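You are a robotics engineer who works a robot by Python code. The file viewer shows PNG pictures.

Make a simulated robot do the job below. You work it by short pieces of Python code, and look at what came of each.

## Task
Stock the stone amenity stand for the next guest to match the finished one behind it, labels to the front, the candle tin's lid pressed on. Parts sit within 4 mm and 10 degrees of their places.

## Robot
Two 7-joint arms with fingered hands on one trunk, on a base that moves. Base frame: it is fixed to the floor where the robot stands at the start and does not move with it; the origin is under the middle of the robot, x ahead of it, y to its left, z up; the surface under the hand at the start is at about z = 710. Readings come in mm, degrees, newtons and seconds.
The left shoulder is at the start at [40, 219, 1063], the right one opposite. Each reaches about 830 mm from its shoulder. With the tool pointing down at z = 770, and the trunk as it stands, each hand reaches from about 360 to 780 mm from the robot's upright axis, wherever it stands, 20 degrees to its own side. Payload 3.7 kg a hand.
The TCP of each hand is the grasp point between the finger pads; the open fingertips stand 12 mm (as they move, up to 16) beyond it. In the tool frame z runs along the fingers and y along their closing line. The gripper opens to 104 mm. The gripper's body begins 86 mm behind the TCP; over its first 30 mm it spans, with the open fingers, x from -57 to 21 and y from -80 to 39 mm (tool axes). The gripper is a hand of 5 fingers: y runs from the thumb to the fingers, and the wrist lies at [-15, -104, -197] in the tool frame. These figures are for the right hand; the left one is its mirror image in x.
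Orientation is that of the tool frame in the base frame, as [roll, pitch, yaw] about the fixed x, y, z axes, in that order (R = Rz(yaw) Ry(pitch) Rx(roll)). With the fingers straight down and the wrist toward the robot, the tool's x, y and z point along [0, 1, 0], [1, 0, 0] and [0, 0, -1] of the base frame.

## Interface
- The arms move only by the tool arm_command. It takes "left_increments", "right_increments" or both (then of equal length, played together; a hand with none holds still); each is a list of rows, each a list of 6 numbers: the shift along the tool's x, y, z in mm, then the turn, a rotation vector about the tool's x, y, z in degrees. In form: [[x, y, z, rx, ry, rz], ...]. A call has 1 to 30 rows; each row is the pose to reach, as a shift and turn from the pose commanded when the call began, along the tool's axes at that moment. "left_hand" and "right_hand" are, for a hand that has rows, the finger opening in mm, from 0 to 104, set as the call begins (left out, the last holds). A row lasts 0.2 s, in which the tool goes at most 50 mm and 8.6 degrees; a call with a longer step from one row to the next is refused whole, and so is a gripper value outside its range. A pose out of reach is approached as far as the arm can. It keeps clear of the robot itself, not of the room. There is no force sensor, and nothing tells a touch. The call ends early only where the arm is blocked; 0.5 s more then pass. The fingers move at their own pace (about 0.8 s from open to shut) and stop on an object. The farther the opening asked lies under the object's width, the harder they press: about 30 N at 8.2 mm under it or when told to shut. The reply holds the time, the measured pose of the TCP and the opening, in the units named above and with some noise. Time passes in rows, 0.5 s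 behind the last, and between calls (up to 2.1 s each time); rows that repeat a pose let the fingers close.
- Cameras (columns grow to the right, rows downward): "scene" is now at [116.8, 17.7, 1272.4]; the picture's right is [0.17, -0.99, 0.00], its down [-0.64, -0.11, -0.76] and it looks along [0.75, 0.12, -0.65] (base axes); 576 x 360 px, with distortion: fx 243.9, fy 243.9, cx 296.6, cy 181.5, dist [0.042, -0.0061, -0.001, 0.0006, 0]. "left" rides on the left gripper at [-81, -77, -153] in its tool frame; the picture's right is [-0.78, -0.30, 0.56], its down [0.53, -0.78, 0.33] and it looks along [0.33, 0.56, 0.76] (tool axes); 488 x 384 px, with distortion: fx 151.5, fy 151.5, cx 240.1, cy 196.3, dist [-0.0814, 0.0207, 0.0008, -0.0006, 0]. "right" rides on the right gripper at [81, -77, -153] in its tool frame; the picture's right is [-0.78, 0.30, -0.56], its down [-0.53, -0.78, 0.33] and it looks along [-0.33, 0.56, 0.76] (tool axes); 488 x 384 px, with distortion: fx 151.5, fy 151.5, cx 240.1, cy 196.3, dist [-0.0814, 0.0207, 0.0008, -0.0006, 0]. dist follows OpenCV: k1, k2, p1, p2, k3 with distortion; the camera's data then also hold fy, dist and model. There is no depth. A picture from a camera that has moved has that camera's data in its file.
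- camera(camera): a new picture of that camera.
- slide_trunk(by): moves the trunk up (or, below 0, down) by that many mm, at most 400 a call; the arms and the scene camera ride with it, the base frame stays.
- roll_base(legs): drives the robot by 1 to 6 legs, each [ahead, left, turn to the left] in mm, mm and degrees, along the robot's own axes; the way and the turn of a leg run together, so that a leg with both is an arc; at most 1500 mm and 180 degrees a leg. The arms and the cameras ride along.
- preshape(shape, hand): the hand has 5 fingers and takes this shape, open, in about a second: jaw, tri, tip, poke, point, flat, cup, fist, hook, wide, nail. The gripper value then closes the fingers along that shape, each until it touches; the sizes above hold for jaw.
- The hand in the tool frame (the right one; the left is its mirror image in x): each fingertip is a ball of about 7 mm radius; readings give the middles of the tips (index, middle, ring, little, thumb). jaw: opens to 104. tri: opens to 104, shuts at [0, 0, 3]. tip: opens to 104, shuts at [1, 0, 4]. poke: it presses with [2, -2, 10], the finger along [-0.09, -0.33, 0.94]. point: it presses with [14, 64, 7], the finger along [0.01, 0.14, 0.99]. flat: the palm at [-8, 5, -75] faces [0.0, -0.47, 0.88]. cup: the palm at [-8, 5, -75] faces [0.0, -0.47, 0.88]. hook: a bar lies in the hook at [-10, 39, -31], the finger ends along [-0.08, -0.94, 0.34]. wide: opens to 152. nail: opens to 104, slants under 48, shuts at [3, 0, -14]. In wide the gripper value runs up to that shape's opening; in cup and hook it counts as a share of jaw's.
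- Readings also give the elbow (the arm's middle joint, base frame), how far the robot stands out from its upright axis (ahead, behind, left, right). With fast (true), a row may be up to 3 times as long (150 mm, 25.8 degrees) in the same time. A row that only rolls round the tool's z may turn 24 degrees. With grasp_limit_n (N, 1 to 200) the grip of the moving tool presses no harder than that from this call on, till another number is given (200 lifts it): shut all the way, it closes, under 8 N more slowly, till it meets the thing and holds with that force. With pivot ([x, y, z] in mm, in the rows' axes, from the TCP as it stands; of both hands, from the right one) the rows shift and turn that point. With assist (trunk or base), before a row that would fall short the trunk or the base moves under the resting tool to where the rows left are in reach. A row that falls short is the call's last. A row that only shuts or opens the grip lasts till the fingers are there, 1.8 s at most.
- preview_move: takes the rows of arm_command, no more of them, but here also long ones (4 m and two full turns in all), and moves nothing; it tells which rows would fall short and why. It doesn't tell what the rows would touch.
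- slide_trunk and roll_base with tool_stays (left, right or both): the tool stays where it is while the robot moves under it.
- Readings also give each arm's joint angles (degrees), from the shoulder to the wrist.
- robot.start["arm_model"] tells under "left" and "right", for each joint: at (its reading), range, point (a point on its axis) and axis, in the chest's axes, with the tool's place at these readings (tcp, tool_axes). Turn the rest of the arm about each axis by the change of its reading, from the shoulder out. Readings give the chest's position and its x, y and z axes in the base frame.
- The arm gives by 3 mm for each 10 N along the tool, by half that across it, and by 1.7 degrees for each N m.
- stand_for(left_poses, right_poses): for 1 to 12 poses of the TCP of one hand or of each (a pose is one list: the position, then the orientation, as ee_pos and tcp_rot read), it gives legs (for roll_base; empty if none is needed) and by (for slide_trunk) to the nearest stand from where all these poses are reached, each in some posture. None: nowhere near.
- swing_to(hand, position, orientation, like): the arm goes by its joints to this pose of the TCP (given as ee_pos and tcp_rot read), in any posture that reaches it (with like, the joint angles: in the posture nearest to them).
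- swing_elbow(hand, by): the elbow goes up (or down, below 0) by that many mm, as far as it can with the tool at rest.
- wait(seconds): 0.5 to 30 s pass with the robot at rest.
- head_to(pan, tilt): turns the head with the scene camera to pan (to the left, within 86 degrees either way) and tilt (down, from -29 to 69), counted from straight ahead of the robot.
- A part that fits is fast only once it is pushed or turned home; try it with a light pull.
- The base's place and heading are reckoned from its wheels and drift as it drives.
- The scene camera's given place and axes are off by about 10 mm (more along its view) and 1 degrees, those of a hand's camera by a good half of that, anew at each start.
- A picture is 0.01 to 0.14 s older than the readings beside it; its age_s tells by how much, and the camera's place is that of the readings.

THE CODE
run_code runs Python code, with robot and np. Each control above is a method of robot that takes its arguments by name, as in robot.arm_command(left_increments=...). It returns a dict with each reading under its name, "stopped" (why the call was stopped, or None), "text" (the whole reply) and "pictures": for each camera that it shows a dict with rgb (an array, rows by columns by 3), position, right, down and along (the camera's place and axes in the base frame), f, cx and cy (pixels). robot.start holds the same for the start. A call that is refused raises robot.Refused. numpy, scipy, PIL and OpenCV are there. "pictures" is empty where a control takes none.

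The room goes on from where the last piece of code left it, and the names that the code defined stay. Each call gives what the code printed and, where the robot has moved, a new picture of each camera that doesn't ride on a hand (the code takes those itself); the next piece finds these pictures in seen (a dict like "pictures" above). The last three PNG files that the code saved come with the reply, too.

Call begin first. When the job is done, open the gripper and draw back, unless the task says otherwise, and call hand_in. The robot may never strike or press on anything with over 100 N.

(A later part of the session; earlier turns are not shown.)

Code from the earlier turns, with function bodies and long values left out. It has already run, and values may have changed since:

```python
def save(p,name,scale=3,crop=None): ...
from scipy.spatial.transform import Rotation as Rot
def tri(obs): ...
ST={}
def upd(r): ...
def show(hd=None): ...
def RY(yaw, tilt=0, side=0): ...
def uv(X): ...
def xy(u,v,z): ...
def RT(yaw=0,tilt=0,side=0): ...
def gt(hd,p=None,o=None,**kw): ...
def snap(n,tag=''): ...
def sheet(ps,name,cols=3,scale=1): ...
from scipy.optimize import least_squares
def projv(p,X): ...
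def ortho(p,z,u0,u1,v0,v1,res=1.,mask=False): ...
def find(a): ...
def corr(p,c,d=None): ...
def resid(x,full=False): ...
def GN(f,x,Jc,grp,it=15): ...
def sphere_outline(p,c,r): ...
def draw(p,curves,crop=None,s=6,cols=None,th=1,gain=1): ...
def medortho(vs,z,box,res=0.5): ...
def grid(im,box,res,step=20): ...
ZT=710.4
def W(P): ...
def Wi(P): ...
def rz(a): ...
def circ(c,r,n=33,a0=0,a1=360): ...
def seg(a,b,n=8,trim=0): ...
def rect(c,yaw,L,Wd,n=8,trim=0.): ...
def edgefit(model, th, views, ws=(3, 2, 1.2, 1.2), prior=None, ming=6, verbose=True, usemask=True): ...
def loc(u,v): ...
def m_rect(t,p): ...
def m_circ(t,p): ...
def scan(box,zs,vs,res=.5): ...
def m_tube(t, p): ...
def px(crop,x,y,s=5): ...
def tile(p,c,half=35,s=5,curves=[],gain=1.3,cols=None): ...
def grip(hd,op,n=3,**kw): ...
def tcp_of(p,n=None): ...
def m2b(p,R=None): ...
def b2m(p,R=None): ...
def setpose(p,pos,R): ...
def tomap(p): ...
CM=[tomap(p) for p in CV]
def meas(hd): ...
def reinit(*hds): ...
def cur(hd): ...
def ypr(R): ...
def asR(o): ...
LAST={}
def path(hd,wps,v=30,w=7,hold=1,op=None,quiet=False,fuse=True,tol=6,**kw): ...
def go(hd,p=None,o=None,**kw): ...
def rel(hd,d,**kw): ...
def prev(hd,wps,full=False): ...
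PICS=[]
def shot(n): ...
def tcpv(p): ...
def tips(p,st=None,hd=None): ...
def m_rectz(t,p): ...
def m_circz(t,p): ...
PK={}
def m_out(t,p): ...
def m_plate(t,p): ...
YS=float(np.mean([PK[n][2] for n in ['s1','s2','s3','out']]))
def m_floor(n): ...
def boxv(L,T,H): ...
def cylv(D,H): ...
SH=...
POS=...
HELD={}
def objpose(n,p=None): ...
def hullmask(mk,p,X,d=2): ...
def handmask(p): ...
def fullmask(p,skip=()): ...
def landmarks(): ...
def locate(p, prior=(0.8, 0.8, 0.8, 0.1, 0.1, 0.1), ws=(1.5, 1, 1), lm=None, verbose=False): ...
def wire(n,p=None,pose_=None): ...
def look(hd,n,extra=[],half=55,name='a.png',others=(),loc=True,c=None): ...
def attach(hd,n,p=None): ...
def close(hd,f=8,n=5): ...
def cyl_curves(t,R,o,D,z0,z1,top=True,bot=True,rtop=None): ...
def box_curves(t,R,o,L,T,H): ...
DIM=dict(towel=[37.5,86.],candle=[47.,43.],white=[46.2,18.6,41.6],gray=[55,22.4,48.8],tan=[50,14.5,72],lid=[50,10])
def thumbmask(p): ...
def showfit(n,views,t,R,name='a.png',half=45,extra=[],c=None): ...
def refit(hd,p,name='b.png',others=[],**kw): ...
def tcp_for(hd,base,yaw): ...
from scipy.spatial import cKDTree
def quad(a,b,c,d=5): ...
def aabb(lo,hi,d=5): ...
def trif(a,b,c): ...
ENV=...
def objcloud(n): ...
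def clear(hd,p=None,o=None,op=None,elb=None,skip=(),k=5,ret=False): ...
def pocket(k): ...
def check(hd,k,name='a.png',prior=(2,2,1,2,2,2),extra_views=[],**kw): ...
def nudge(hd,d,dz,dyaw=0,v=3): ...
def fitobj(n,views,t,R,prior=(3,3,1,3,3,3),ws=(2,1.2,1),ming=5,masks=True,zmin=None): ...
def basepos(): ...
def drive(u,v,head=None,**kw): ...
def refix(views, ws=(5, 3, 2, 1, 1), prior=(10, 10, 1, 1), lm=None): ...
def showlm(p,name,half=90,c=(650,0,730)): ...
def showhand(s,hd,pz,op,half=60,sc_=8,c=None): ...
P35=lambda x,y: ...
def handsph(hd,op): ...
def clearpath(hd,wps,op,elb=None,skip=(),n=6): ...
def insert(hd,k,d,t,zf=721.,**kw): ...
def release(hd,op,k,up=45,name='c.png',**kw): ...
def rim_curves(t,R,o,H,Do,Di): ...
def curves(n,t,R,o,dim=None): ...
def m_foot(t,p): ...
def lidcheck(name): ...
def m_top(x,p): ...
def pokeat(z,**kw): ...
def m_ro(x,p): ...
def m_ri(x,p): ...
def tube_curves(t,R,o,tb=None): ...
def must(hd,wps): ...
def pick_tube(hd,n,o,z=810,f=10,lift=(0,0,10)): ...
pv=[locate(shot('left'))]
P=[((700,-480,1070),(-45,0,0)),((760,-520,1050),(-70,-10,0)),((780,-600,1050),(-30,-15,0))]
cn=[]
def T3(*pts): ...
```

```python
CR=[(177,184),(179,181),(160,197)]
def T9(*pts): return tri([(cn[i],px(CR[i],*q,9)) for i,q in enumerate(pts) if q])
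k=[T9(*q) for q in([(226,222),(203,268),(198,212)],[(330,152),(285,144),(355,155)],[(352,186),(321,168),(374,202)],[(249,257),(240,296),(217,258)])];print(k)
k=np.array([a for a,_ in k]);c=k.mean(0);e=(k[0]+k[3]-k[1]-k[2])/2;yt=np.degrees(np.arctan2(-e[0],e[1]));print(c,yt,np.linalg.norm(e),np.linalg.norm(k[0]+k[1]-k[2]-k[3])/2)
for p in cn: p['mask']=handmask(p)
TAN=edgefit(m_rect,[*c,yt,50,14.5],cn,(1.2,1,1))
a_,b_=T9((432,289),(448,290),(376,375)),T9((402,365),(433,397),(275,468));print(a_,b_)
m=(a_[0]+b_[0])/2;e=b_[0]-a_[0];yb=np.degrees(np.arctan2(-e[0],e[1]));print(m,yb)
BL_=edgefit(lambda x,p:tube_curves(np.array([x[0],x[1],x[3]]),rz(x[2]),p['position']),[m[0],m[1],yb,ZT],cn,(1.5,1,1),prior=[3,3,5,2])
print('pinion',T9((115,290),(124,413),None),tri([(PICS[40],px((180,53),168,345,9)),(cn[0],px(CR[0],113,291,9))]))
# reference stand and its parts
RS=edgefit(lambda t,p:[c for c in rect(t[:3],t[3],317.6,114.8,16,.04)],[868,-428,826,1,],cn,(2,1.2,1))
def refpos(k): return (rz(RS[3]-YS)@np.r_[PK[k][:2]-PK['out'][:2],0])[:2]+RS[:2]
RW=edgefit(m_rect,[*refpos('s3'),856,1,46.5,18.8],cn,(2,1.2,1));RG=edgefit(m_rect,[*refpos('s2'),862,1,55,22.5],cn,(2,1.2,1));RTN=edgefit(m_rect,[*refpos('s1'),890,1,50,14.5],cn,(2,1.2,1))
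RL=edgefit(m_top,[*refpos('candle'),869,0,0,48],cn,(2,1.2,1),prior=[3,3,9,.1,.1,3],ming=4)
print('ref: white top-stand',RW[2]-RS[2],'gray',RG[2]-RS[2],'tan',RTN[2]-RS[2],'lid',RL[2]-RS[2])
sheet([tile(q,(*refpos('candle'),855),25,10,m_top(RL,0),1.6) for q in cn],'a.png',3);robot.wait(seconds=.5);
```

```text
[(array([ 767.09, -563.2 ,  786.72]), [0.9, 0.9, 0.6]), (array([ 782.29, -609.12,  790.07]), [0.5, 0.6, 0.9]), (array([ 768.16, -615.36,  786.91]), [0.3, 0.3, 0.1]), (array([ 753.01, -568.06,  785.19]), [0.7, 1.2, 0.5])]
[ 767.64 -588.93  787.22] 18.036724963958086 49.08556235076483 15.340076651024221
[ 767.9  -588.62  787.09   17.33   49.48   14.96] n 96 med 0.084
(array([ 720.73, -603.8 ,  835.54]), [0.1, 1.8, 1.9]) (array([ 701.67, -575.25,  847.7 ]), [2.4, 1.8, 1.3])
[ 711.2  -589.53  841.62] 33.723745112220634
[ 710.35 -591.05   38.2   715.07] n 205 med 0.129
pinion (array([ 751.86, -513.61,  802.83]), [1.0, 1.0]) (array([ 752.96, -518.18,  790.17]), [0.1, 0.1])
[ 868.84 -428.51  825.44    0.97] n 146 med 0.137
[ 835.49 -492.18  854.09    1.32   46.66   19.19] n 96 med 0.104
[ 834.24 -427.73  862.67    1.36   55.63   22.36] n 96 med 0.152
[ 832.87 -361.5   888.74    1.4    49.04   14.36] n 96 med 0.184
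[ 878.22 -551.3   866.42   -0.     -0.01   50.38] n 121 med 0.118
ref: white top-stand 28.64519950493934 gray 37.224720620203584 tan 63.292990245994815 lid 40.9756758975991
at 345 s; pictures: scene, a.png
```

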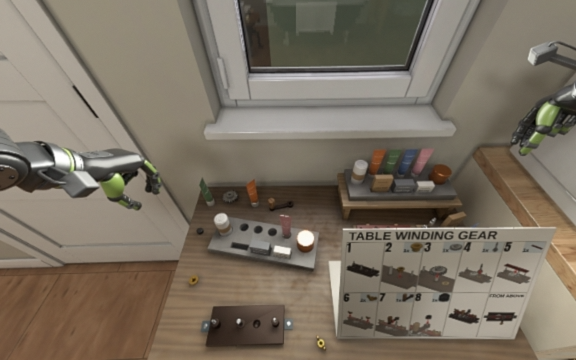

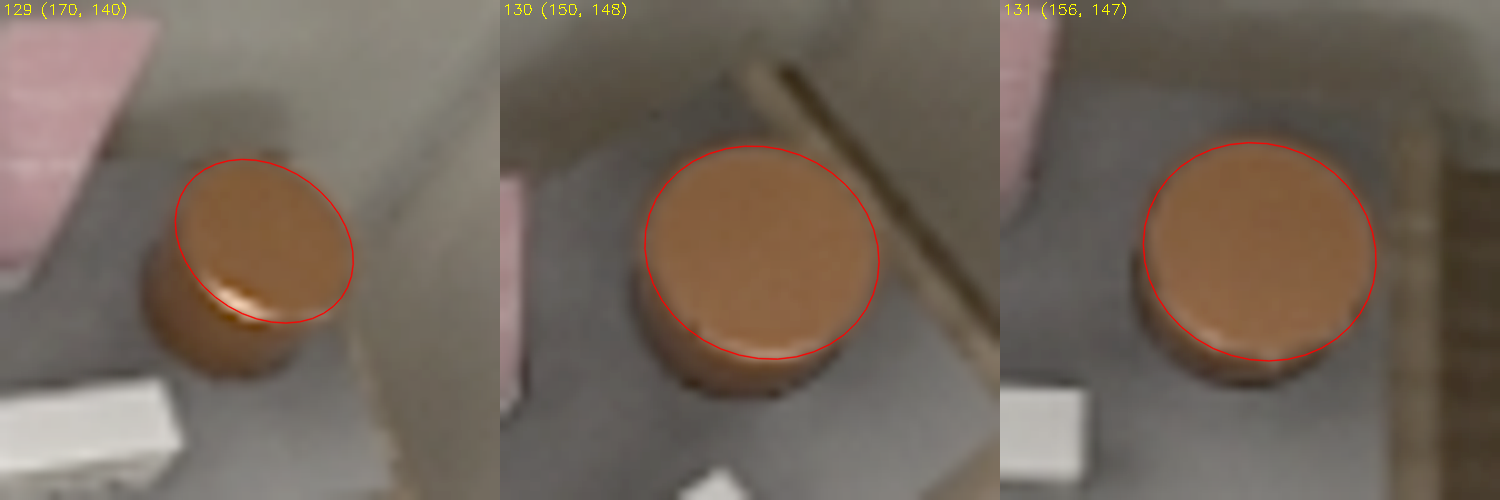

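```python
AM=robot.start['arm_model']
def fk(hd,q):
    m=AM[hd];R=np.eye(3);t=np.zeros(3);pts=[]
    for i in range(7):
        p=np.array(m['point'][i]);a=np.array(m['axis'][i]);a=a/np.linalg.norm(a);pts.append(R@p+t)
        Q=Rot.from_rotvec(a*(q[i]-m['at'][i]),degrees=True).as_matrix();t=R@(p-Q@p)+t;R=R@Q
    return R@np.array(m['tcp'])+t,R@Rot.from_matrix(np.array(m['tool_axes']).T).as_matrix(),np.array(pts)
def chest(base=None,z=None):
    if base is None: return b2m(ST['chest position'],Rot.from_matrix(np.array(ST['chest axes']).T).as_matrix())
    return np.array([base[0],base[1],z]),rz(base[2])
c,C=chest();t,R,pts=fk('right',ST['right_joint angles']);print(c,C@t+c,cur('right')[0],C@pts[3]+c,b2m(ST['right_elbow']),ypr(C@R))
def ik(hd,p,o,q0,ch=None,elbz=None,w=0.02):
    c,C=ch or chest();R=asR(o);lo,hi=np.array(AM[hd]['range']).T
    def f(q):
        t,A,pts=fk(hd,q);r=[C@t+c-p,Rot.from_matrix((C@A).T@R).as_rotvec(degrees=True)*3,w*(q-q0)]
        if elbz is not None: r.append([0.05*((C@pts[3]+c)[2]-elbz)])
        return np.concatenate(r)
    s=least_squares(f,np.clip(q0,lo+2.1,hi-2.1),bounds=(lo+2,hi-2),max_nfev=60)
    return s.x,np.linalg.norm(s.fun[:6]),C@fk(hd,s.x)[2][3]+c
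ENV.update(sign=np.vstack([quad((466,-207,711),(473,-630,711),(618,-203,976)),trif((470,-287,711),(648,-287,711),(583,-284,915)),trif((475,-543,711),(651,-540,711),(590,-540,915))]),
 shelf=np.vstack([quad((791,-250,804),(797,-606,804),(926,-247,804),3),quad((791,-250,804),(797,-606,804),(791,-250,790),3),quad((797,-606,804),(932,-603,804),(797,-606,790),3),aabb((798,-275,712),(928,-260,790)),aabb((803,-596,712),(932,-580,790))]),
 refstand=aabb((810,-589,803),(928,-268,827),4),refbox=np.vstack([aabb((825,-516,827),(846,-468,856)),aabb((822,-456,827),(846,-399,864)),aabb((825,-387,827),(841,-336,891))]),reftubes=aabb((885,-508,827),(911,-334,935)),reftowel=aabb((854,-319,827),(894,-279,902)),refcandle=aabb((853,-577,827),(904,-526,869)),
 counter=np.vstack([quad((408,-703,884),(962,-686,884),(408,-1000,884),6),quad((408,-703,884),(962,-686,884),(408,-703,845),5),quad((430,-716,845),(962,-700,845),(430,-716,600),8)]),dish=aabb((600,-1000,885),(940,-748,1235),8),sill=aabb((921,-565,953),(965,155,982)),
 pinion=seg((752,-516,712),(752,-516,797),20),yellow=aabb((680,-452,712),(708,-415,838)))
TREES={k:cKDTree(v) for k,v in ENV.items()}
DIM['tan']=[49.3,14.6,76.5];SH['tan']=boxv(49.5,15,77);POS['tan']=(np.array([*TAN[:2],ZT]),rz(TAN[3]));POS['blue']=(np.array([710.4,-591,ZT]),rz(37.5))
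q0=np.array(ST['right_joint angles'])
for base in[(264,-110,0),(264,-250,0),(264,-250,-20)]:
  for nm,p,o,op,sk in[('blue',(710.4,-591,812),(-142.5,0,0),26,['blue']),('blue s',(710.4,-591,812),(-142.5,0,15),26,['blue']),('blue s-',(710.4,-591,812),(-142.5,0,-15),26,['blue']),('tan',(*TAN[:2],776),(TAN[3]-90,0,0),62,['blue','tan'])]:
    q,e,el=ik('right',np.array(p),o,np.r_[q0[:6],-20],chest(base,1233),1300,0.002)
    print(base,nm,q.round(),round(e,1),el.round(),clear('right',p,o,op,el,sk,ret=True)[:3])
```

```text
[ 264.95 -114.25 1231.6 ] [ 778.59 -601.52 1051.64] [ 779.68 -599.54 1050.24] [ 436.02 -622.06 1263.39] [ 435.32 -617.89 1264.6 ] [-30.2  -14.8   -0.09]
(264, -110, 0) blue [  87.   36. -145.   54.  -71.   78.  -25.] 0.4 [ 564. -508. 1204.] [(29, 'tan', 'tip'), (50, 'sign', 'curl'), (59, 'counter', 'finger')]
(264, -110, 0) blue s [  90.   38. -145.   68.  -87.   74.   -1.] 0.2 [ 560. -516. 1216.] [(29, 'tan', 'tip'), (37, 'sign', 'palm'), (57, 'pinion', 'thumb')]
(264, -110, 0) blue s- [  77.   30. -145.   27.  -55.   90.  -51.] 1.4 [ 573. -478. 1157.] [(30, 'tan', 'tip'), (49, 'counter', 'finger'), (57, 'shelf', 'thumb')]
(264, -110, 0) tan [  87.   42. -145.   71. -118.   51.  -50.] 0.2 [ 545. -533. 1204.] [(18, 'shelf', 'finger'), (20, 'pinion', 'thumb'), (25, 'sign', 'forearm')]
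(264, -250, 0) blue [  91.   25. -145.   66.  -66.   79.   -7.] 0.3 [ 595. -594. 1220.] [(29, 'tan', 'tip'), (50, 'sign', 'curl'), (59, 'counter', 'finger')]
(264, -250, 0) blue s [  91.   23. -145.   75.  -79.   77.   14.] 0.2 [ 599. -585. 1223.] [(29, 'tan', 'tip'), (37, 'sign', 'palm'), (57, 'pinion', 'thumb')]
(264, -250, 0) blue s- [  86.   24. -145.   51.  -53.   86.  -28.] 0.4 [ 595. -589. 1198.] [(30, 'tan', 'tip'), (49, 'counter', 'finger'), (57, 'shelf', 'thumb')]
(264, -250, 0) tan [  88.   27. -145.   80. -114.   61.  -35.] 0.2 [ 589. -606. 1210.] [(18, 'shelf', 'finger'), (20, 'pinion', 'thumb'), (28, 'refstand', 'palm')]
(264, -250, -20) blue [  78.   -7. -145.   27.  -62.   90.  -26.] 1.4 [ 527. -528. 1155.] [(29, 'tan', 'tip'), (50, 'sign', 'curl'), (59, 'counter', 'finger')]
(264, -250, -20) blue s [  83.   -6. -145.   46.  -73.   83.   -3.] 0.6 [ 531. -537. 1182.] [(29, 'tan', 'tip'), (37, 'sign', 'palm'), (57, 'pinion', 'thumb')]
(264, -250, -20) blue s- [  71.   -7. -120.    8.  -81.  100.  -45.] 16.8 [ 519. -515. 1122.] [(30, 'tan', 'tip'), (39, 'sign', 'forearm'), (49, 'counter', 'finger')]
(264, -250, -20) tan [  83.   -1. -145.   54. -102.   58.  -54.] 0.4 [ 524. -562. 1179.] [(18, 'shelf', 'finger'), (18, 'sign', 'forearm'), (20, 'pinion', 'thumb')]
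at 345 s; pictures: none, as the robot has not moved
```

```python
must('right',[((760,-440,1070),(-90,0,0))])
go('right',(760,-440,1070),(-90,0,0),v=20,w=6,hold=2);clear('right')
drive(264,-215,0)
LMC=rect(RS[:3],RS[3],317.6,114.8,16,.04)+m_rect(RW,0)+m_rect(RG,0)+m_rect(RTN,0)
p=shot('right');t=refix([p],ws=(4,2,1,1),lm=LMC)
upd(robot.head_to(pan=-25,tilt=45))
oB=(-142.5,0,0)
must('right',[((740,-560,1040),(-120,0,0)),((715,-585,1000),oB),((710.4,-591,900),oB),((710.4,-591,812),oB)])
show('right');clear('right')
```

```text
every row is in reach
right at [ 762.71 -439.28 1070.73] [-90.18   0.17  -0.05] err [2.71 0.72 0.73] 0.25 open 36.3 elb [ 534. -531. 1318.]
clear [(99, 'wall', 'cam'), (151, 'sign', 'tip'), (166, 'sill', 'tip'), (168, 'reftubes', 'tip'), (173, 'dish', 'forearm')]
base [ 265.51 -210.57   -0.06] 
[ 1.05  1.96  0.48 -0.11] n 141 med 0.114
{'o': array([-0.36,  4.  ,  0.  ]), 'th': np.float64(21.24620785606505)}
every row is in reach
right [908.1, -227.5, 1070.6] [179.9, 0.0, 21.0] open 36.3 J [110.5, 43.1, -113.2, 94.4, -101.1, 107.6, -44.4] elb [726.4, -398.0, 1313.2]
t 351.9 base [323.8, -98.8, 21.3] trunk [-473.0, -1.0]
clear [(83, 'dish', 'forearm'), (99, 'wall', 'cam'), (150, 'sign', 'tip'), (166, 'sill', 'tip'), (174, 'reftubes', 'tip')]
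at 352 s; pictures: scene
```

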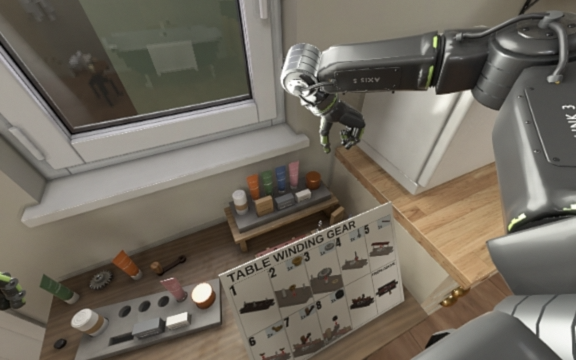

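```python
def step(hd,p,o,minc=15,skip=(),**kw):
    el=b2m(ST[hd+'_elbow']);c=clear(hd,p,o,None,el+[0,0,min(0,(p[2]-cur(hd)[0][2])*.6)],skip,ret=True)
    if c[0][0]<minc: raise RuntimeError(str(c[:3]))
    must(hd,[(p,o)]);go(hd,p,o,hold=2,**kw);clear(hd,skip=skip,k=4);print(ST[hd+'_joint angles'])
step('right',(745,-560,1020),(-115,0,0),v=15,w=5,op=28)
step('right',(725,-580,970),oB,v=15,w=5)
step('right',(712,-590,910),oB,v=12)
step('right',(710.4,-591,860),oB,v=10,skip=['blue'])
p=shot('right');t,R=fitobj('blue',[p],*POS['blue'],prior=(3,3,1,.3,.3,5),ws=(3,2,1.2,1));print(t,Rot.from_matrix(R).as_euler('xyz',degrees=True));showfit('blue',[p],t,R,'a.png',half=55);save(p,'b.png',3)
```

```text
every row is in reach
right at [ 744.04 -561.38 1019.93] [-114.83   -0.14   -0.  ] err [-0.96 -1.38 -0.07] 0.22 open 27.7 elb [ 546. -634. 1294.]
clear [(71, 'dish', 'forearm'), (92, 'wall', 'cam'), (102, 'sign', 'finger'), (152, 'reftubes', 'tip')]
[104.9, 41.5, -116.3, 86.7, -92.5, 108.4, -24.4]
every row is in reach
right at [ 725.83 -580.78  970.23] [-142.65    0.16   -0.12] err [ 0.83 -0.78  0.23] 0.25 open 27.7 elb [ 549. -633. 1263.]
clear [(55, 'sign', 'curl'), (61, 'dish', 'forearm'), (107, 'wall', 'cam'), (117, 'counter', 'tip')]
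[97.9, 41.5, -116.9, 76.2, -82.2, 107.6, -5.9]
every row is in reach
right at [ 712.28 -589.98  907.7 ] [-142.54    0.3    -0.14] err [ 0.28  0.02 -2.3 ] 0.33 open 27.7 elb [ 550. -636. 1233.]
clear [(28, 'sign', 'palm'), (55, 'dish', 'forearm'), (70, 'blue', 'tip'), (76, 'counter', 'finger')]
[91.3, 42.2, -118.1, 75.8, -85.4, 100.9, -5.4]
every row is in reach
right at [ 711.25 -592.7   860.19] [-142.61    0.1     0.3 ] err [ 0.85 -1.7   0.19] 0.33 open 27.7 elb [ 558. -631. 1209.]
clear [(39, 'sign', 'palm'), (56, 'dish', 'forearm'), (59, 'counter', 'finger'), (68, 'tan', 'tip')]
[85.5, 40.1, -118.6, 71.6, -87.2, 95.8, -5.7]
[-1.21 -1.31 -0.26 -0.03 -0.05  2.74] n 61 med 0.139
[ 709.26 -592.36  710.14] [-0.05 -0.02 40.24]
at 359 s; pictures: scene, a.png, b.png
```

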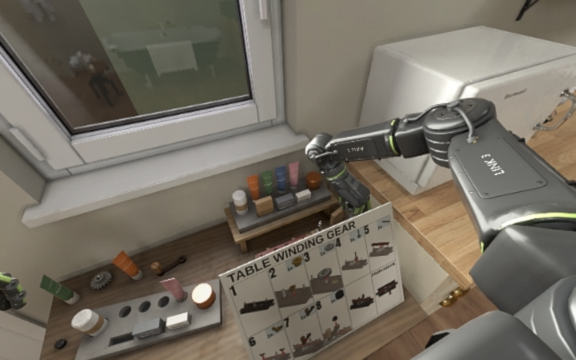

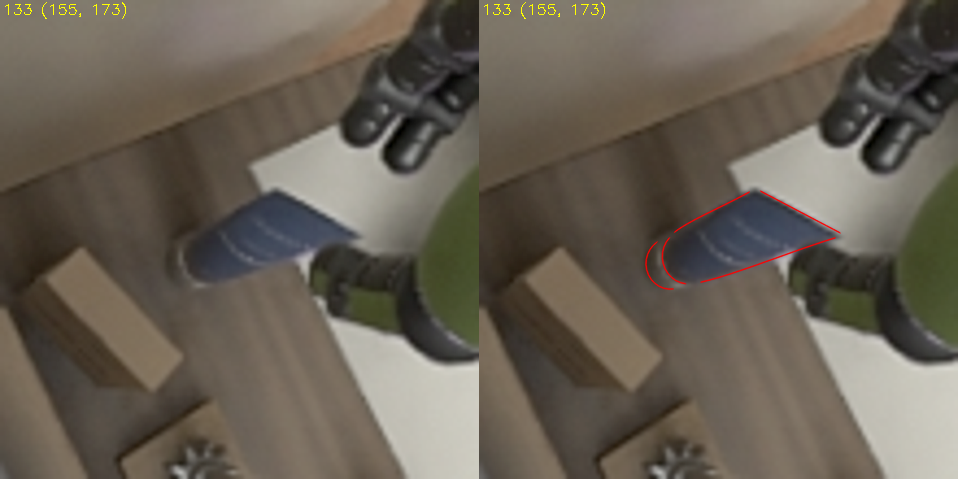

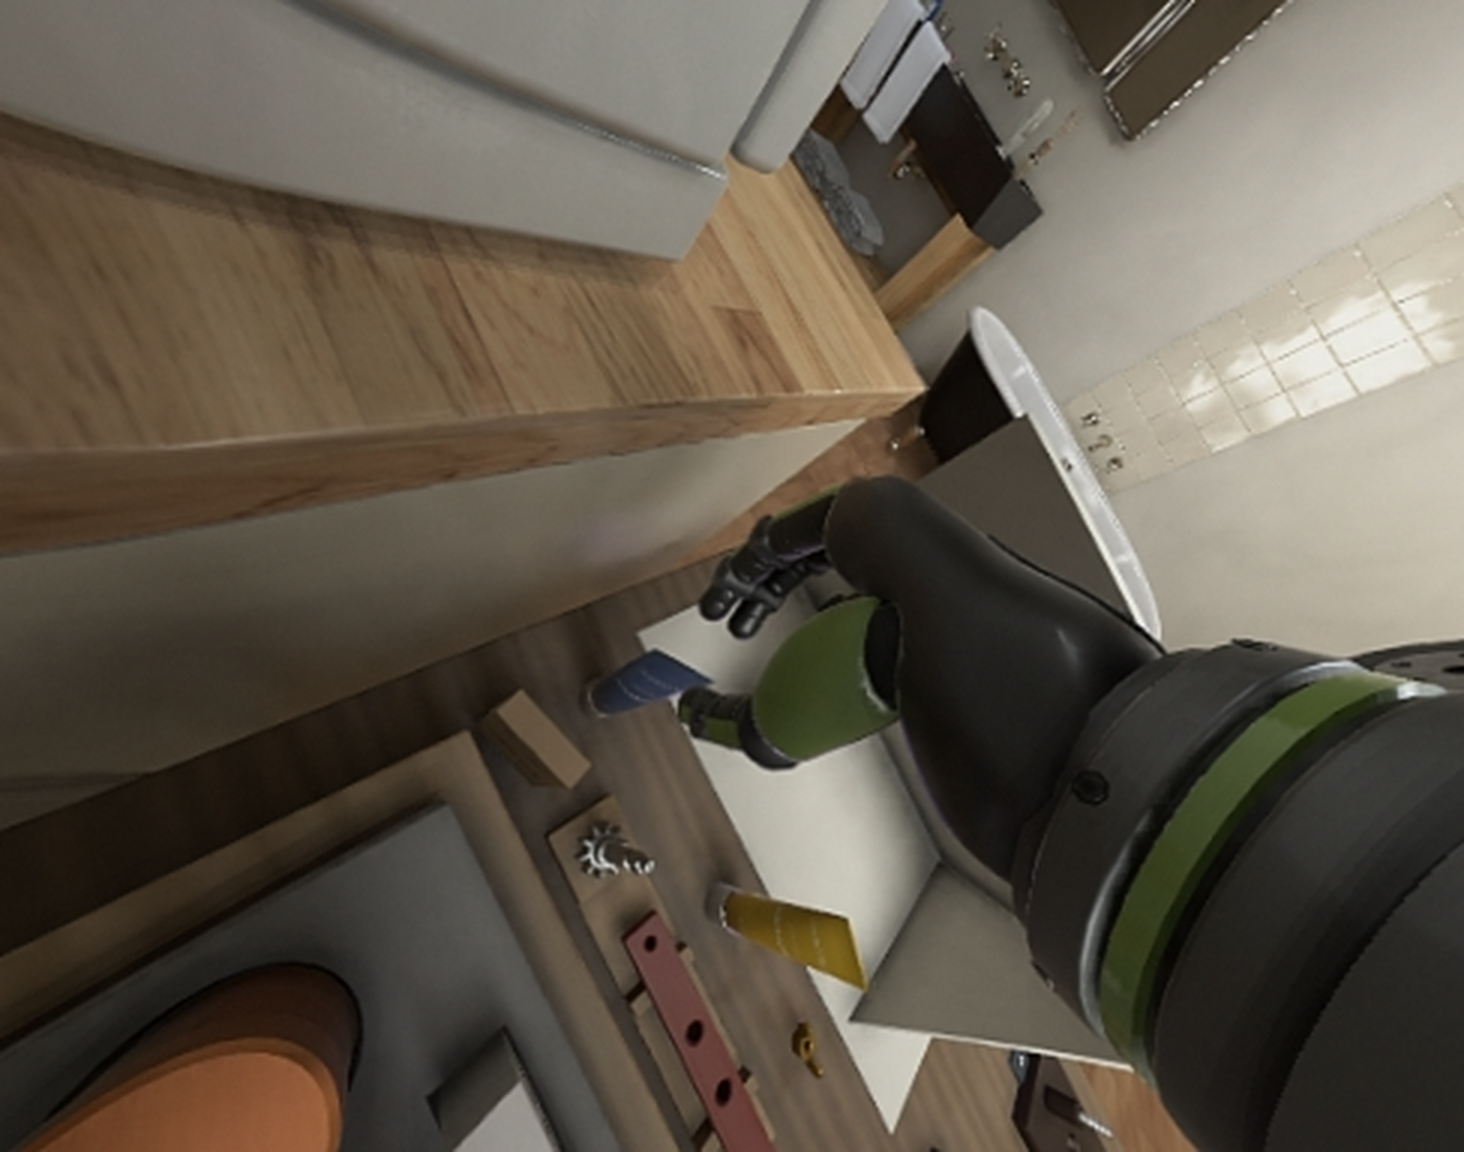

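```python
_locate=locate;NOLOC=[True]
def locate(p,*a,**k): return p if NOLOC[0] else _locate(p,*a,**k)
POS['blue']=(np.array([t[0],t[1],ZT]),rz(-140.5));oB=(-140.5,0,0);tanviews=[p]
step('right',(t[0],t[1],835),oB,v=8,skip=['blue'])
pick_tube('right','blue',oB,z=811);clear('right')
```

```text
every row is in reach
right at [ 709.27 -591.81  835.72] [-140.32   -0.08    0.13] err [0.   0.54 0.72] 0.23 open 27.7 elb [ 559. -619. 1191.]
clear [(47, 'tan', 'tip'), (49, 'sign', 'palm'), (56, 'counter', 'finger'), (67, 'dish', 'forearm')]
[82.6, 38.8, -119.0, 69.8, -88.9, 92.9, -7.4]
right at [ 708.17 -592.01  818.73] [-140.38   -0.11    0.17] err [-1.09  0.35 -0.27] 0.23 open 27.7 elb [ 557. -619. 1185.]
[-0.49  1.08 -0.02 -0.03 -0.19  0.96] n 59 med 0.153
tube-tcp [0.56 0.73]
right at [ 709.25 -591.61  811.68] [-140.36   -0.11    0.17] err [-0.19  0.07  0.74] 0.19 open 27.7 elb [ 557. -614. 1176.]
[ 0.15  0.11  0.    0.13 -0.27  0.48] n 55 med 0.118
open 6.8 [[7.6, 9.2, 3.8], [-9.2, 7.8, 4.0], [-0.5, -10.7, 3.0]]
[-0.49  0.04 -0.01  0.58 -0.7   2.91] n 56 med 0.113
obj base [ 710.25 -589.98  710.4 ] tilt/yaw [   0.27    1.33 -136.14] in tool [ -0.86  -1.67 101.34]
right at [ 710.52 -591.15  822.28] [-140.5    -0.11    0.11] err [1.08 0.53 1.35] 0.11 open 6.8 elb [ 560. -615. 1187.]
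[ 0.01 -0.36 -0.25  0.31 -0.2   1.34] n 54 med 0.115
obj base [ 711.83 -589.27  720.71] tilt/yaw [   0.14    1.69 -134.94] in tool [ -0.82  -2.   101.57]
6.8 [[7.6, 9.2, 3.8], [-9.2, 7.8, 4.0], [-24.7, -4.4, -65.7], [-38.3, -5.0, -70.8], [-0.5, -10.7, 3.0]]
clear [(43, 'tan', 'tip'), (53, 'sign', 'curl'), (60, 'counter', 'finger'), (71, 'dish', 'forearm'), (71, 'shelf', 'thumb')]
at 367 s; pictures: scene, b.png, a.png
```

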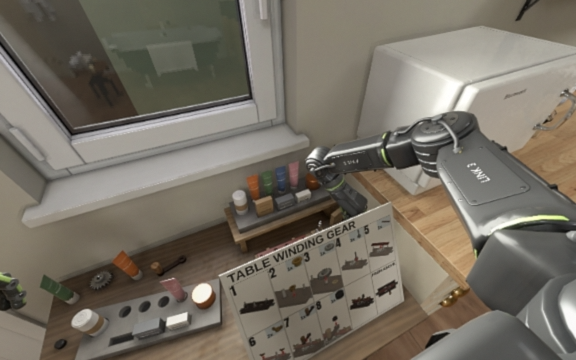

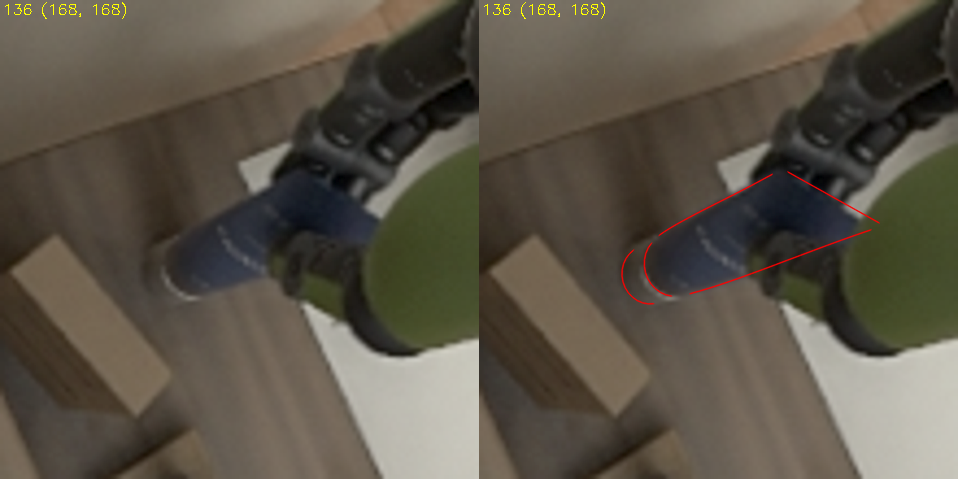

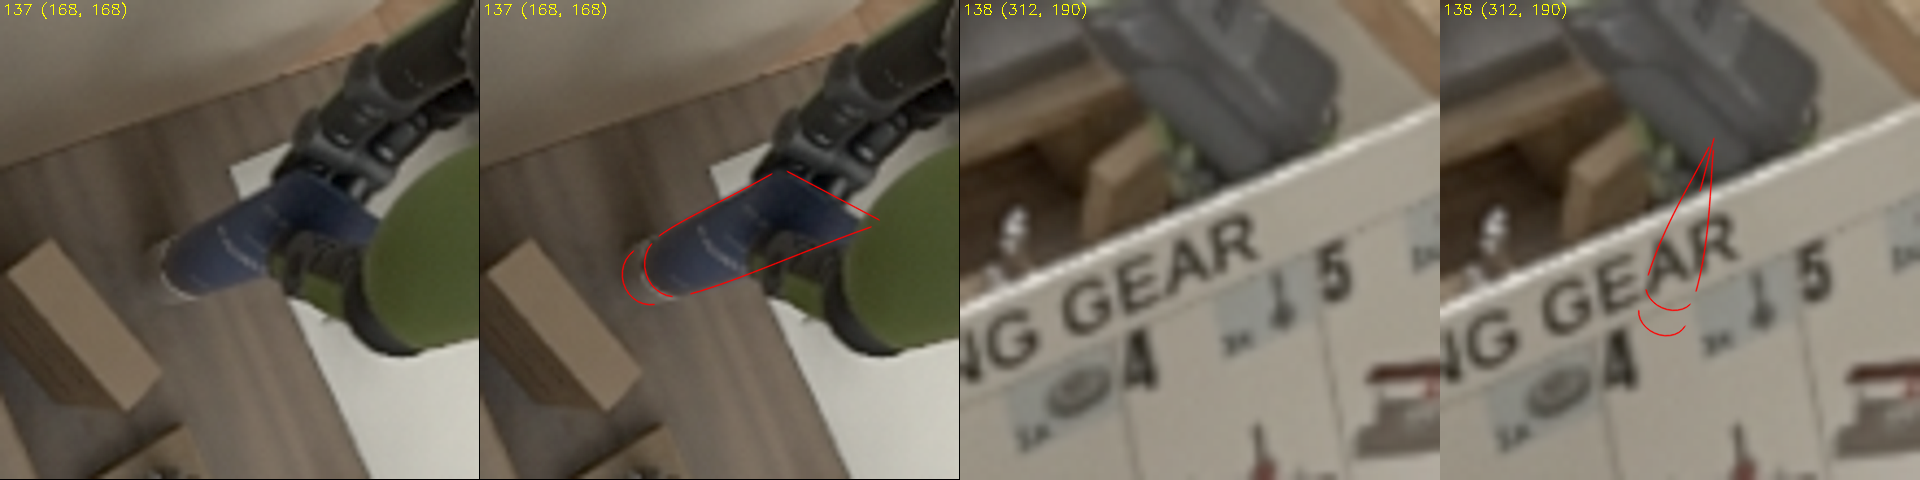

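```python
tanviews+=[PICS[135],PICS[137]]
must('left',[((560,270,1060),(0,0,0))]);go('left',(560,270,1060),(0,0,0),hold=1)
K='t3';o0=cur('right')[1]
WP=[cur('right'),((718,-586,880),o0),((728,-578,960),o0),((750,-520,1010),(-115,0,0)),((755,-330,1010),(-80,0,0)),((755,-140,1000),(-45,0,0)),tcp_for('right',(*PK[K][:2],865),YS),tcp_for('right',(*PK[K][:2],721),YS)]
clearpath('right',WP,10);must('right',WP[1:])
for w_ in WP[1:6]:
    go('right',*w_,v=15,w=4,hold=1);clear('right',k=3)
NOLOC[0]=False
p=shot('right');s=shot('scene');t,R=refit('right',p,prior=(2,2,1,3,3,3));showfit('blue',[p],t,R,'a.png',half=55);showlm(p,'b.png',110,(700,-20,730))
```

```text
every row is in reach
left at [ 559.42  270.26 1061.27] [-0.34 -0.08 -0.12] err [-0.58  0.26  1.27] 0.37 open 25.5 elb [ 160.  287. 1248.]
[(11, 'pink', 'curl', (737, -31, 822)), (34, 'sign', 'palm', (720, -584, 896)), (42, 'tan', 'tip', (709, -591, 820)), (56, 'gray', 'tip', (737, -31, 822)), (60, 'counter', 'finger', (709, -591, 820))]
right hand would fall short: row 7 (row 7: the arm would meet the robot's body; short by 48.0 mm and 0.0 degrees; the last pose is in reach with the trunk moved by -50.0 mm; with assist the robot looks for a place from which the rows are in reach)
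Traceback (most recent call last):
  File "code83", line 6, in <module>
    clearpath('right',WP,10);must('right',WP[1:])
                             ~~~~^^^^^^^^^^^^^^^^
  File "code70", line 5, in must
    if 'every row is in reach' not in r['text']: raise RuntimeError('preview')
                                                 ^^^^^^^^^^^^^^^^^^^^^^^^^^^^^
RuntimeError: preview
at 369 s; pictures: scene
```

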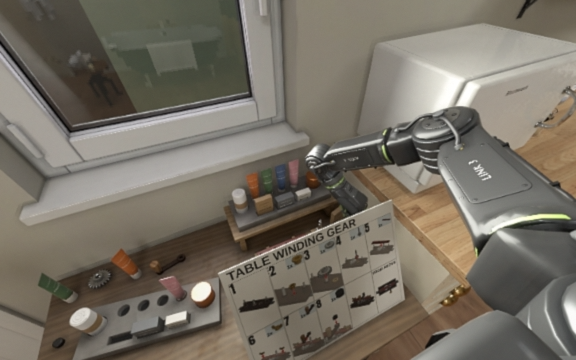

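```python
must('right',WP[1:6])
for w_ in WP[1:6]:
    go('right',*w_,v=15,w=4,hold=1);clear('right',k=3)
drive(255,-80,0,tool_stays='right');print(cur('right')[0],ypr(cur('right')[1]));clear('right')
upd(robot.head_to(pan=0,tilt=52))
NOLOC[0]=False
p=shot('right');t,R=refit('right',p,prior=(2,2,1,3,3,3));showfit('blue',[p],t,R,'a.png',half=55)
refix([shot('right'),shot('left')]);showlm(shot('right'),'b.png',110,(700,-20,730))
```

```text
every row is in reach
right at [ 719.85 -584.61  879.63] [-140.37   -0.12    0.27] err [ 1.85  1.39 -0.37] 0.27 open 6.9 elb [ 558. -628. 1214.]
clear [(36, 'sign', 'palm'), (59, 'dish', 'forearm'), (72, 'counter', 'finger')]
right at [ 728.13 -577.47  960.43] [-140.4    -0.11    0.16] err [0.13 0.53 0.43] 0.16 open 6.5 elb [ 553. -634. 1251.]
clear [(51, 'sign', 'curl'), (57, 'dish', 'forearm'), (104, 'wall', 'cam')]
right at [ 749.55 -519.83 1010.08] [-115.04    0.01    0.03] err [-0.45  0.17  0.08] 0.05 open 6.5 elb [ 565. -603. 1297.]
clear [(85, 'wall', 'cam'), (94, 'dish', 'forearm'), (99, 'sign', 'curl')]
right at [ 756.08 -332.22 1011.76] [-79.93  -0.21  -0.15] err [ 1.08 -2.22  1.76] 0.27 open 5.4 elb [ 605. -486. 1305.]
clear [(112, 'sign', 'curl'), (117, 'wall', 'cam'), (123, 'refbox', 'tip')]
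right at [ 755.16 -140.8   999.84] [-45.24  -0.23   0.03] err [ 0.16 -0.8  -0.16] 0.33 open 4.8 elb [ 611. -367. 1237.]
clear [(121, 'sign', 'curl'), (132, 'sill', 'finger'), (155, 'pink', 'tip')]
base [252.4  -86.98   0.15] 
[ 756.04 -140.75 1000.92] [-45.11  -0.25   0.16]
clear [(122, 'sign', 'curl'), (131, 'sill', 'finger'), (156, 'pink', 'tip'), (160, 'wall', 'finger'), (174, 'reftowel', 'finger')]
[ 0.9  -1.25 -5.18  0.34  1.68 -1.16] n 58 med 0.196
obj base [ 752.15 -140.06  894.18] tilt/yaw [ -0.63   3.34 -40.74] in tool [ -2.5   -2.74 106.64]
[-3.24 -0.38 -0.19  0.11] n 386 med 0.101
{'o': array([-2.78,  1.29,  0.  ]), 'th': np.float64(21.358679135537002)}
at 386 s; pictures: scene, a.png, b.png
```

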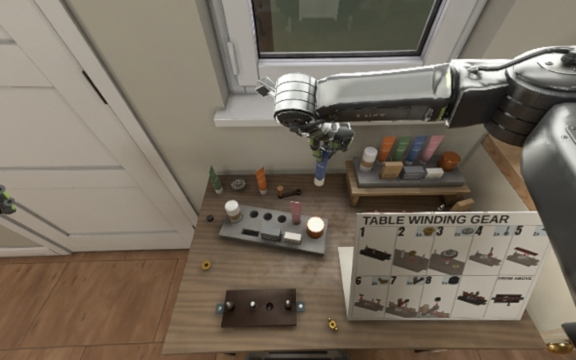

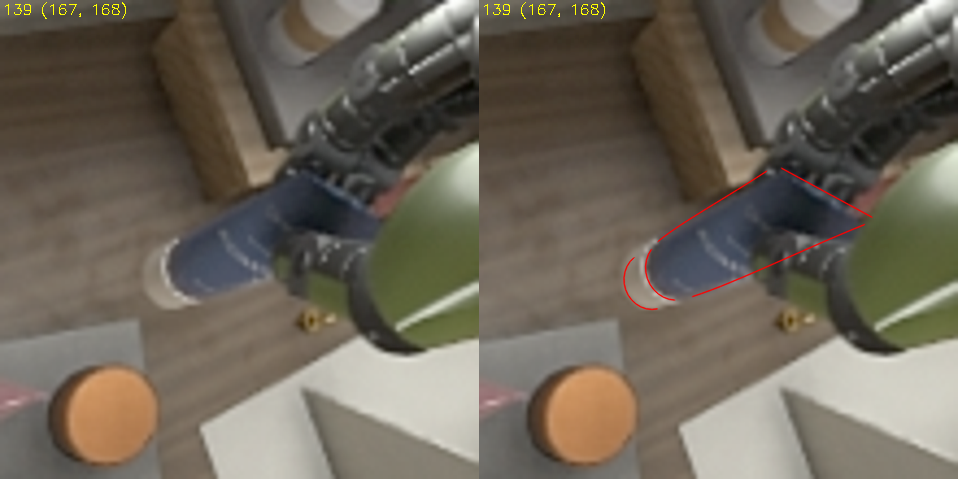

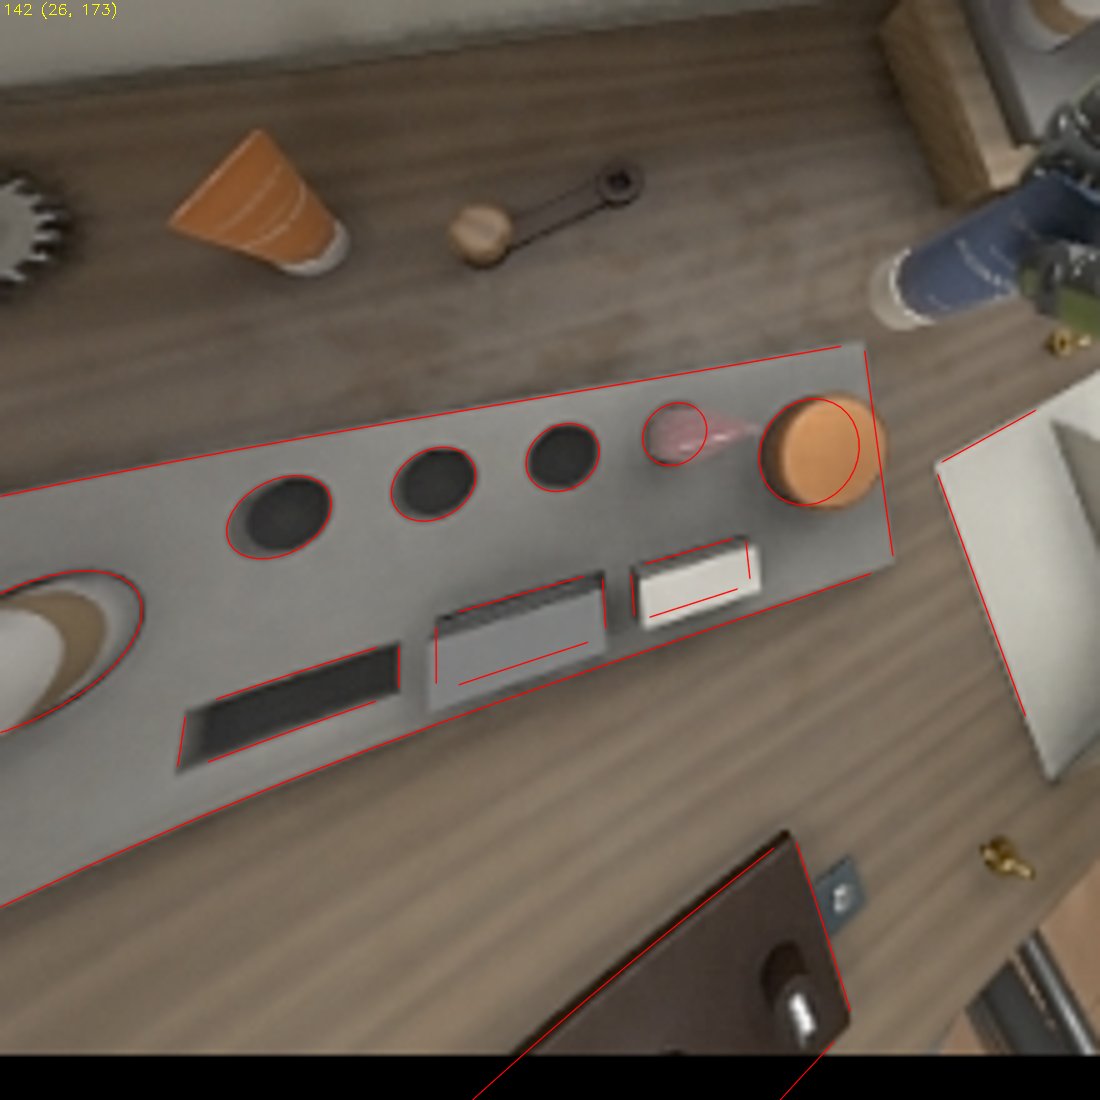

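```python
def check2(hd,k,name='a.png',prior=(2,2,2,2,2,2),**kw):
    p=locate(shot(hd));s=locate(shot('scene'),prior=(3,3,3,.3,.3,.3));t,R=refit(hd,p,others=[s],prior=prior,**kw);n=HELD[hd][0]
    d=np.r_[PK[k][:2]-t[:2]];print('to pocket',d,'base z',t[2],'open',ST[hd+'_opening'])
    showfit(n,[p,s],t,R,name,extra=pocket(k));LAST['pv']=p;return d,t,R
HELD['right']=('blue',np.array([-1.,-2,102.5]),HELD['right'][2])
p=locate(shot('right'));s=locate(shot('scene'),prior=(3,3,3,.3,.3,.3));t,R=refit('right',p,others=[s],prior=(2,2,2,3,3,3));showfit('blue',[p,s],t,R,'b.png')
WP=[cur('right'),tcp_for('right',(*PK[K][:2],870),YS),tcp_for('right',(*PK[K][:2],760),YS),tcp_for('right',(*PK[K][:2],721),YS)]
clearpath('right',WP,6,(520,-330,1200));must('right',WP[1:])
go('right',*WP[1],v=15,w=5,hold=1);go('right',*WP[2],v=12,hold=2);clear('right')
d,t,R=check2('right',K)
```

```text
[-0.45 -2.17  0.    2.57  0.57  0.16] n 122 med 0.178
obj base [ 755.2  -137.1   898.93] tilt/yaw [  0.82   5.37 -40.64] in tool [ -0.65  -4.29 102.25]
[(14, 'pink', 'curl', (733, -29, 823)), (55, 'gray', 'tip', (733, -29, 823)), (67, 'white', 'tip', (733, -29, 823)), (77, 'stand', 'tip', (733, -29, 823)), (80, 'sign', 'forearm', (733, -29, 823))]
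every row is in reach
right at [732.   -29.99 969.78] [-15.45   5.19  -0.46] err [-1.35 -0.66 -2.43] 0.15 open 4.4 elb [ 612. -296. 1237.]
right at [734.74 -30.45 862.11] [-15.47   5.17  -0.27] err [ 1.39 -1.12 -0.1 ] 0.16 open 4.4 elb [ 606. -280. 1174.]
clear [(21, 'pink', 'tip'), (90, 'gray', 'tip'), (90, 'sign', 'forearm'), (101, 'white', 'tip'), (107, 'lid', 'tip')]
[-2.62 -0.04  1.26  0.79 -1.36 -1.07] n 107 med 0.232
obj base [738.13 -30.26 761.34] tilt/yaw [  0.92  -1.06 -12.08] in tool [  0.37  -4.94 100.89]
to pocket [-0.21 -1.65] base z 761.3371522446726 open 4.4
at 390 s; pictures: scene, b.png, a.png
```

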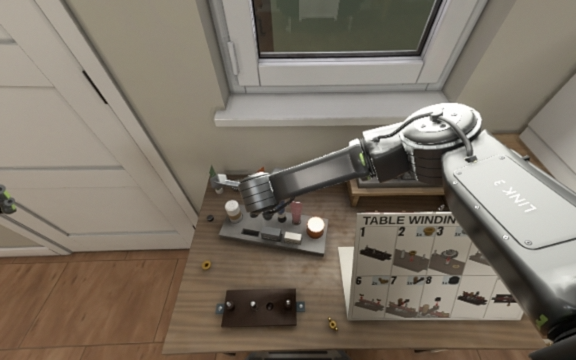

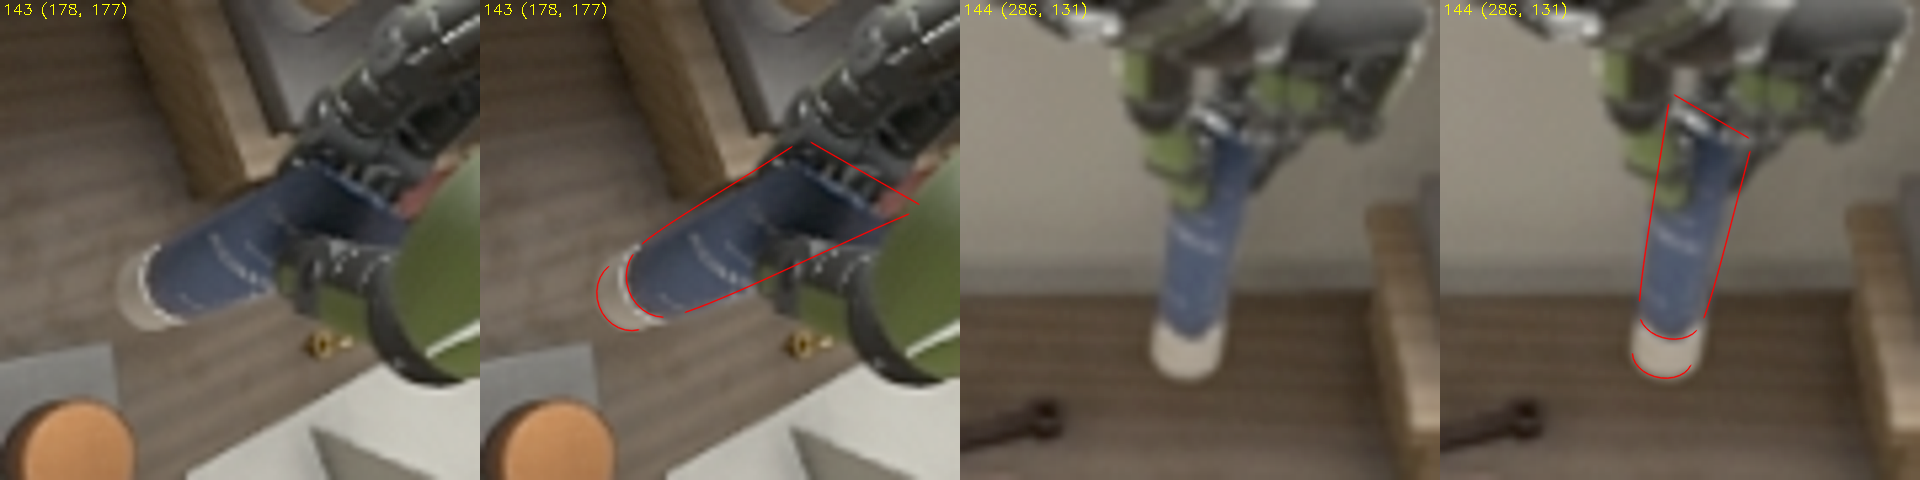

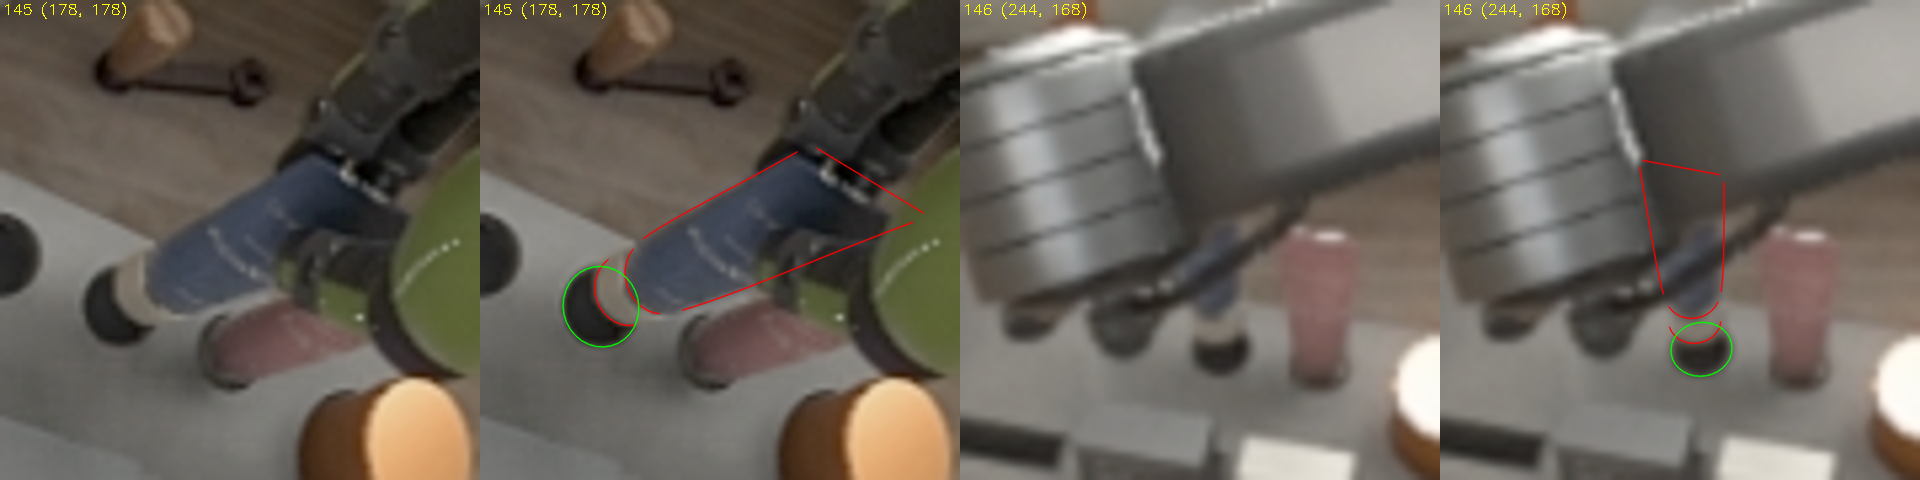

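```python
def pinchfix(hd,yawrel):
    n,t,R=HELD[hd];f=np.array(ST[hd+'_fingertips']);c=np.array([t[0]*.3,((f[0,1]+f[1,1])/2+f[4,1])/2,3.5])
    z=(c-t)/np.linalg.norm(c-t);x=np.array([np.sin(np.radians(yawrel)),np.cos(np.radians(yawrel)),0]);x-=z*(x@z);x/=np.linalg.norm(x)
    HELD[hd]=(n,t,np.array([x,np.cross(z,x),z]).T)
print(ST['right_fingertips']);pinchfix('right',3.5)
HELD['right']=('blue',HELD['right'][1]+[0,0,1.5],HELD['right'][2])
d,t,R=check2('right',K,'b.png',prior=(1,1,1.5,1,1,2),ws=(1.2,1,1))
go('right',*tcp_for('right',(*PK[K][:2],742),YS),v=5,w=2,hold=2);clear('right')
d,t,R=check2('right',K,'a.png',prior=(1,1,1.5,1,1,2),ws=(1.5,1,1))
```

```text
[[7.8, 7.7, 4.0], [-8.9, 7.9, 4.5], [-24.7, -4.4, -65.7], [-38.3, -5.0, -70.8], [0.1, -10.8, 2.6]]
[ 0.61 -0.31  1.56 -0.01  0.31  1.25] n 109 med 0.174
obj base [738.43 -30.52 761.33] tilt/yaw [ -0.61  -2.81 -10.83] in tool [  0.18  -4.59 100.88]
to pocket [-0.52 -1.38] base z 761.3319028290948 open 4.4
right at [740.09 -32.11 844.86] [-15.57   2.5    0.07] err [ 1.66 -0.11  1.88] 0.28 open 4.4 elb [ 605. -283. 1165.]
clear [(15, 'pink', 'tip'), (76, 'gray', 'tip'), (78, 'sign', 'forearm'), (87, 'white', 'tip'), (94, 'lid', 'tip')]
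[-0.03 -0.    0.26 -0.09  0.02  0.84] n 115 med 0.16
obj base [739.47 -30.5  743.74] tilt/yaw [ -0.02  -0.1  -10.01] in tool [  0.02  -4.59 100.62]
to pocket [-1.55 -1.41] base z 743.7359332924032 open 4.4
at 392 s; pictures: scene, b.png, a.png
```

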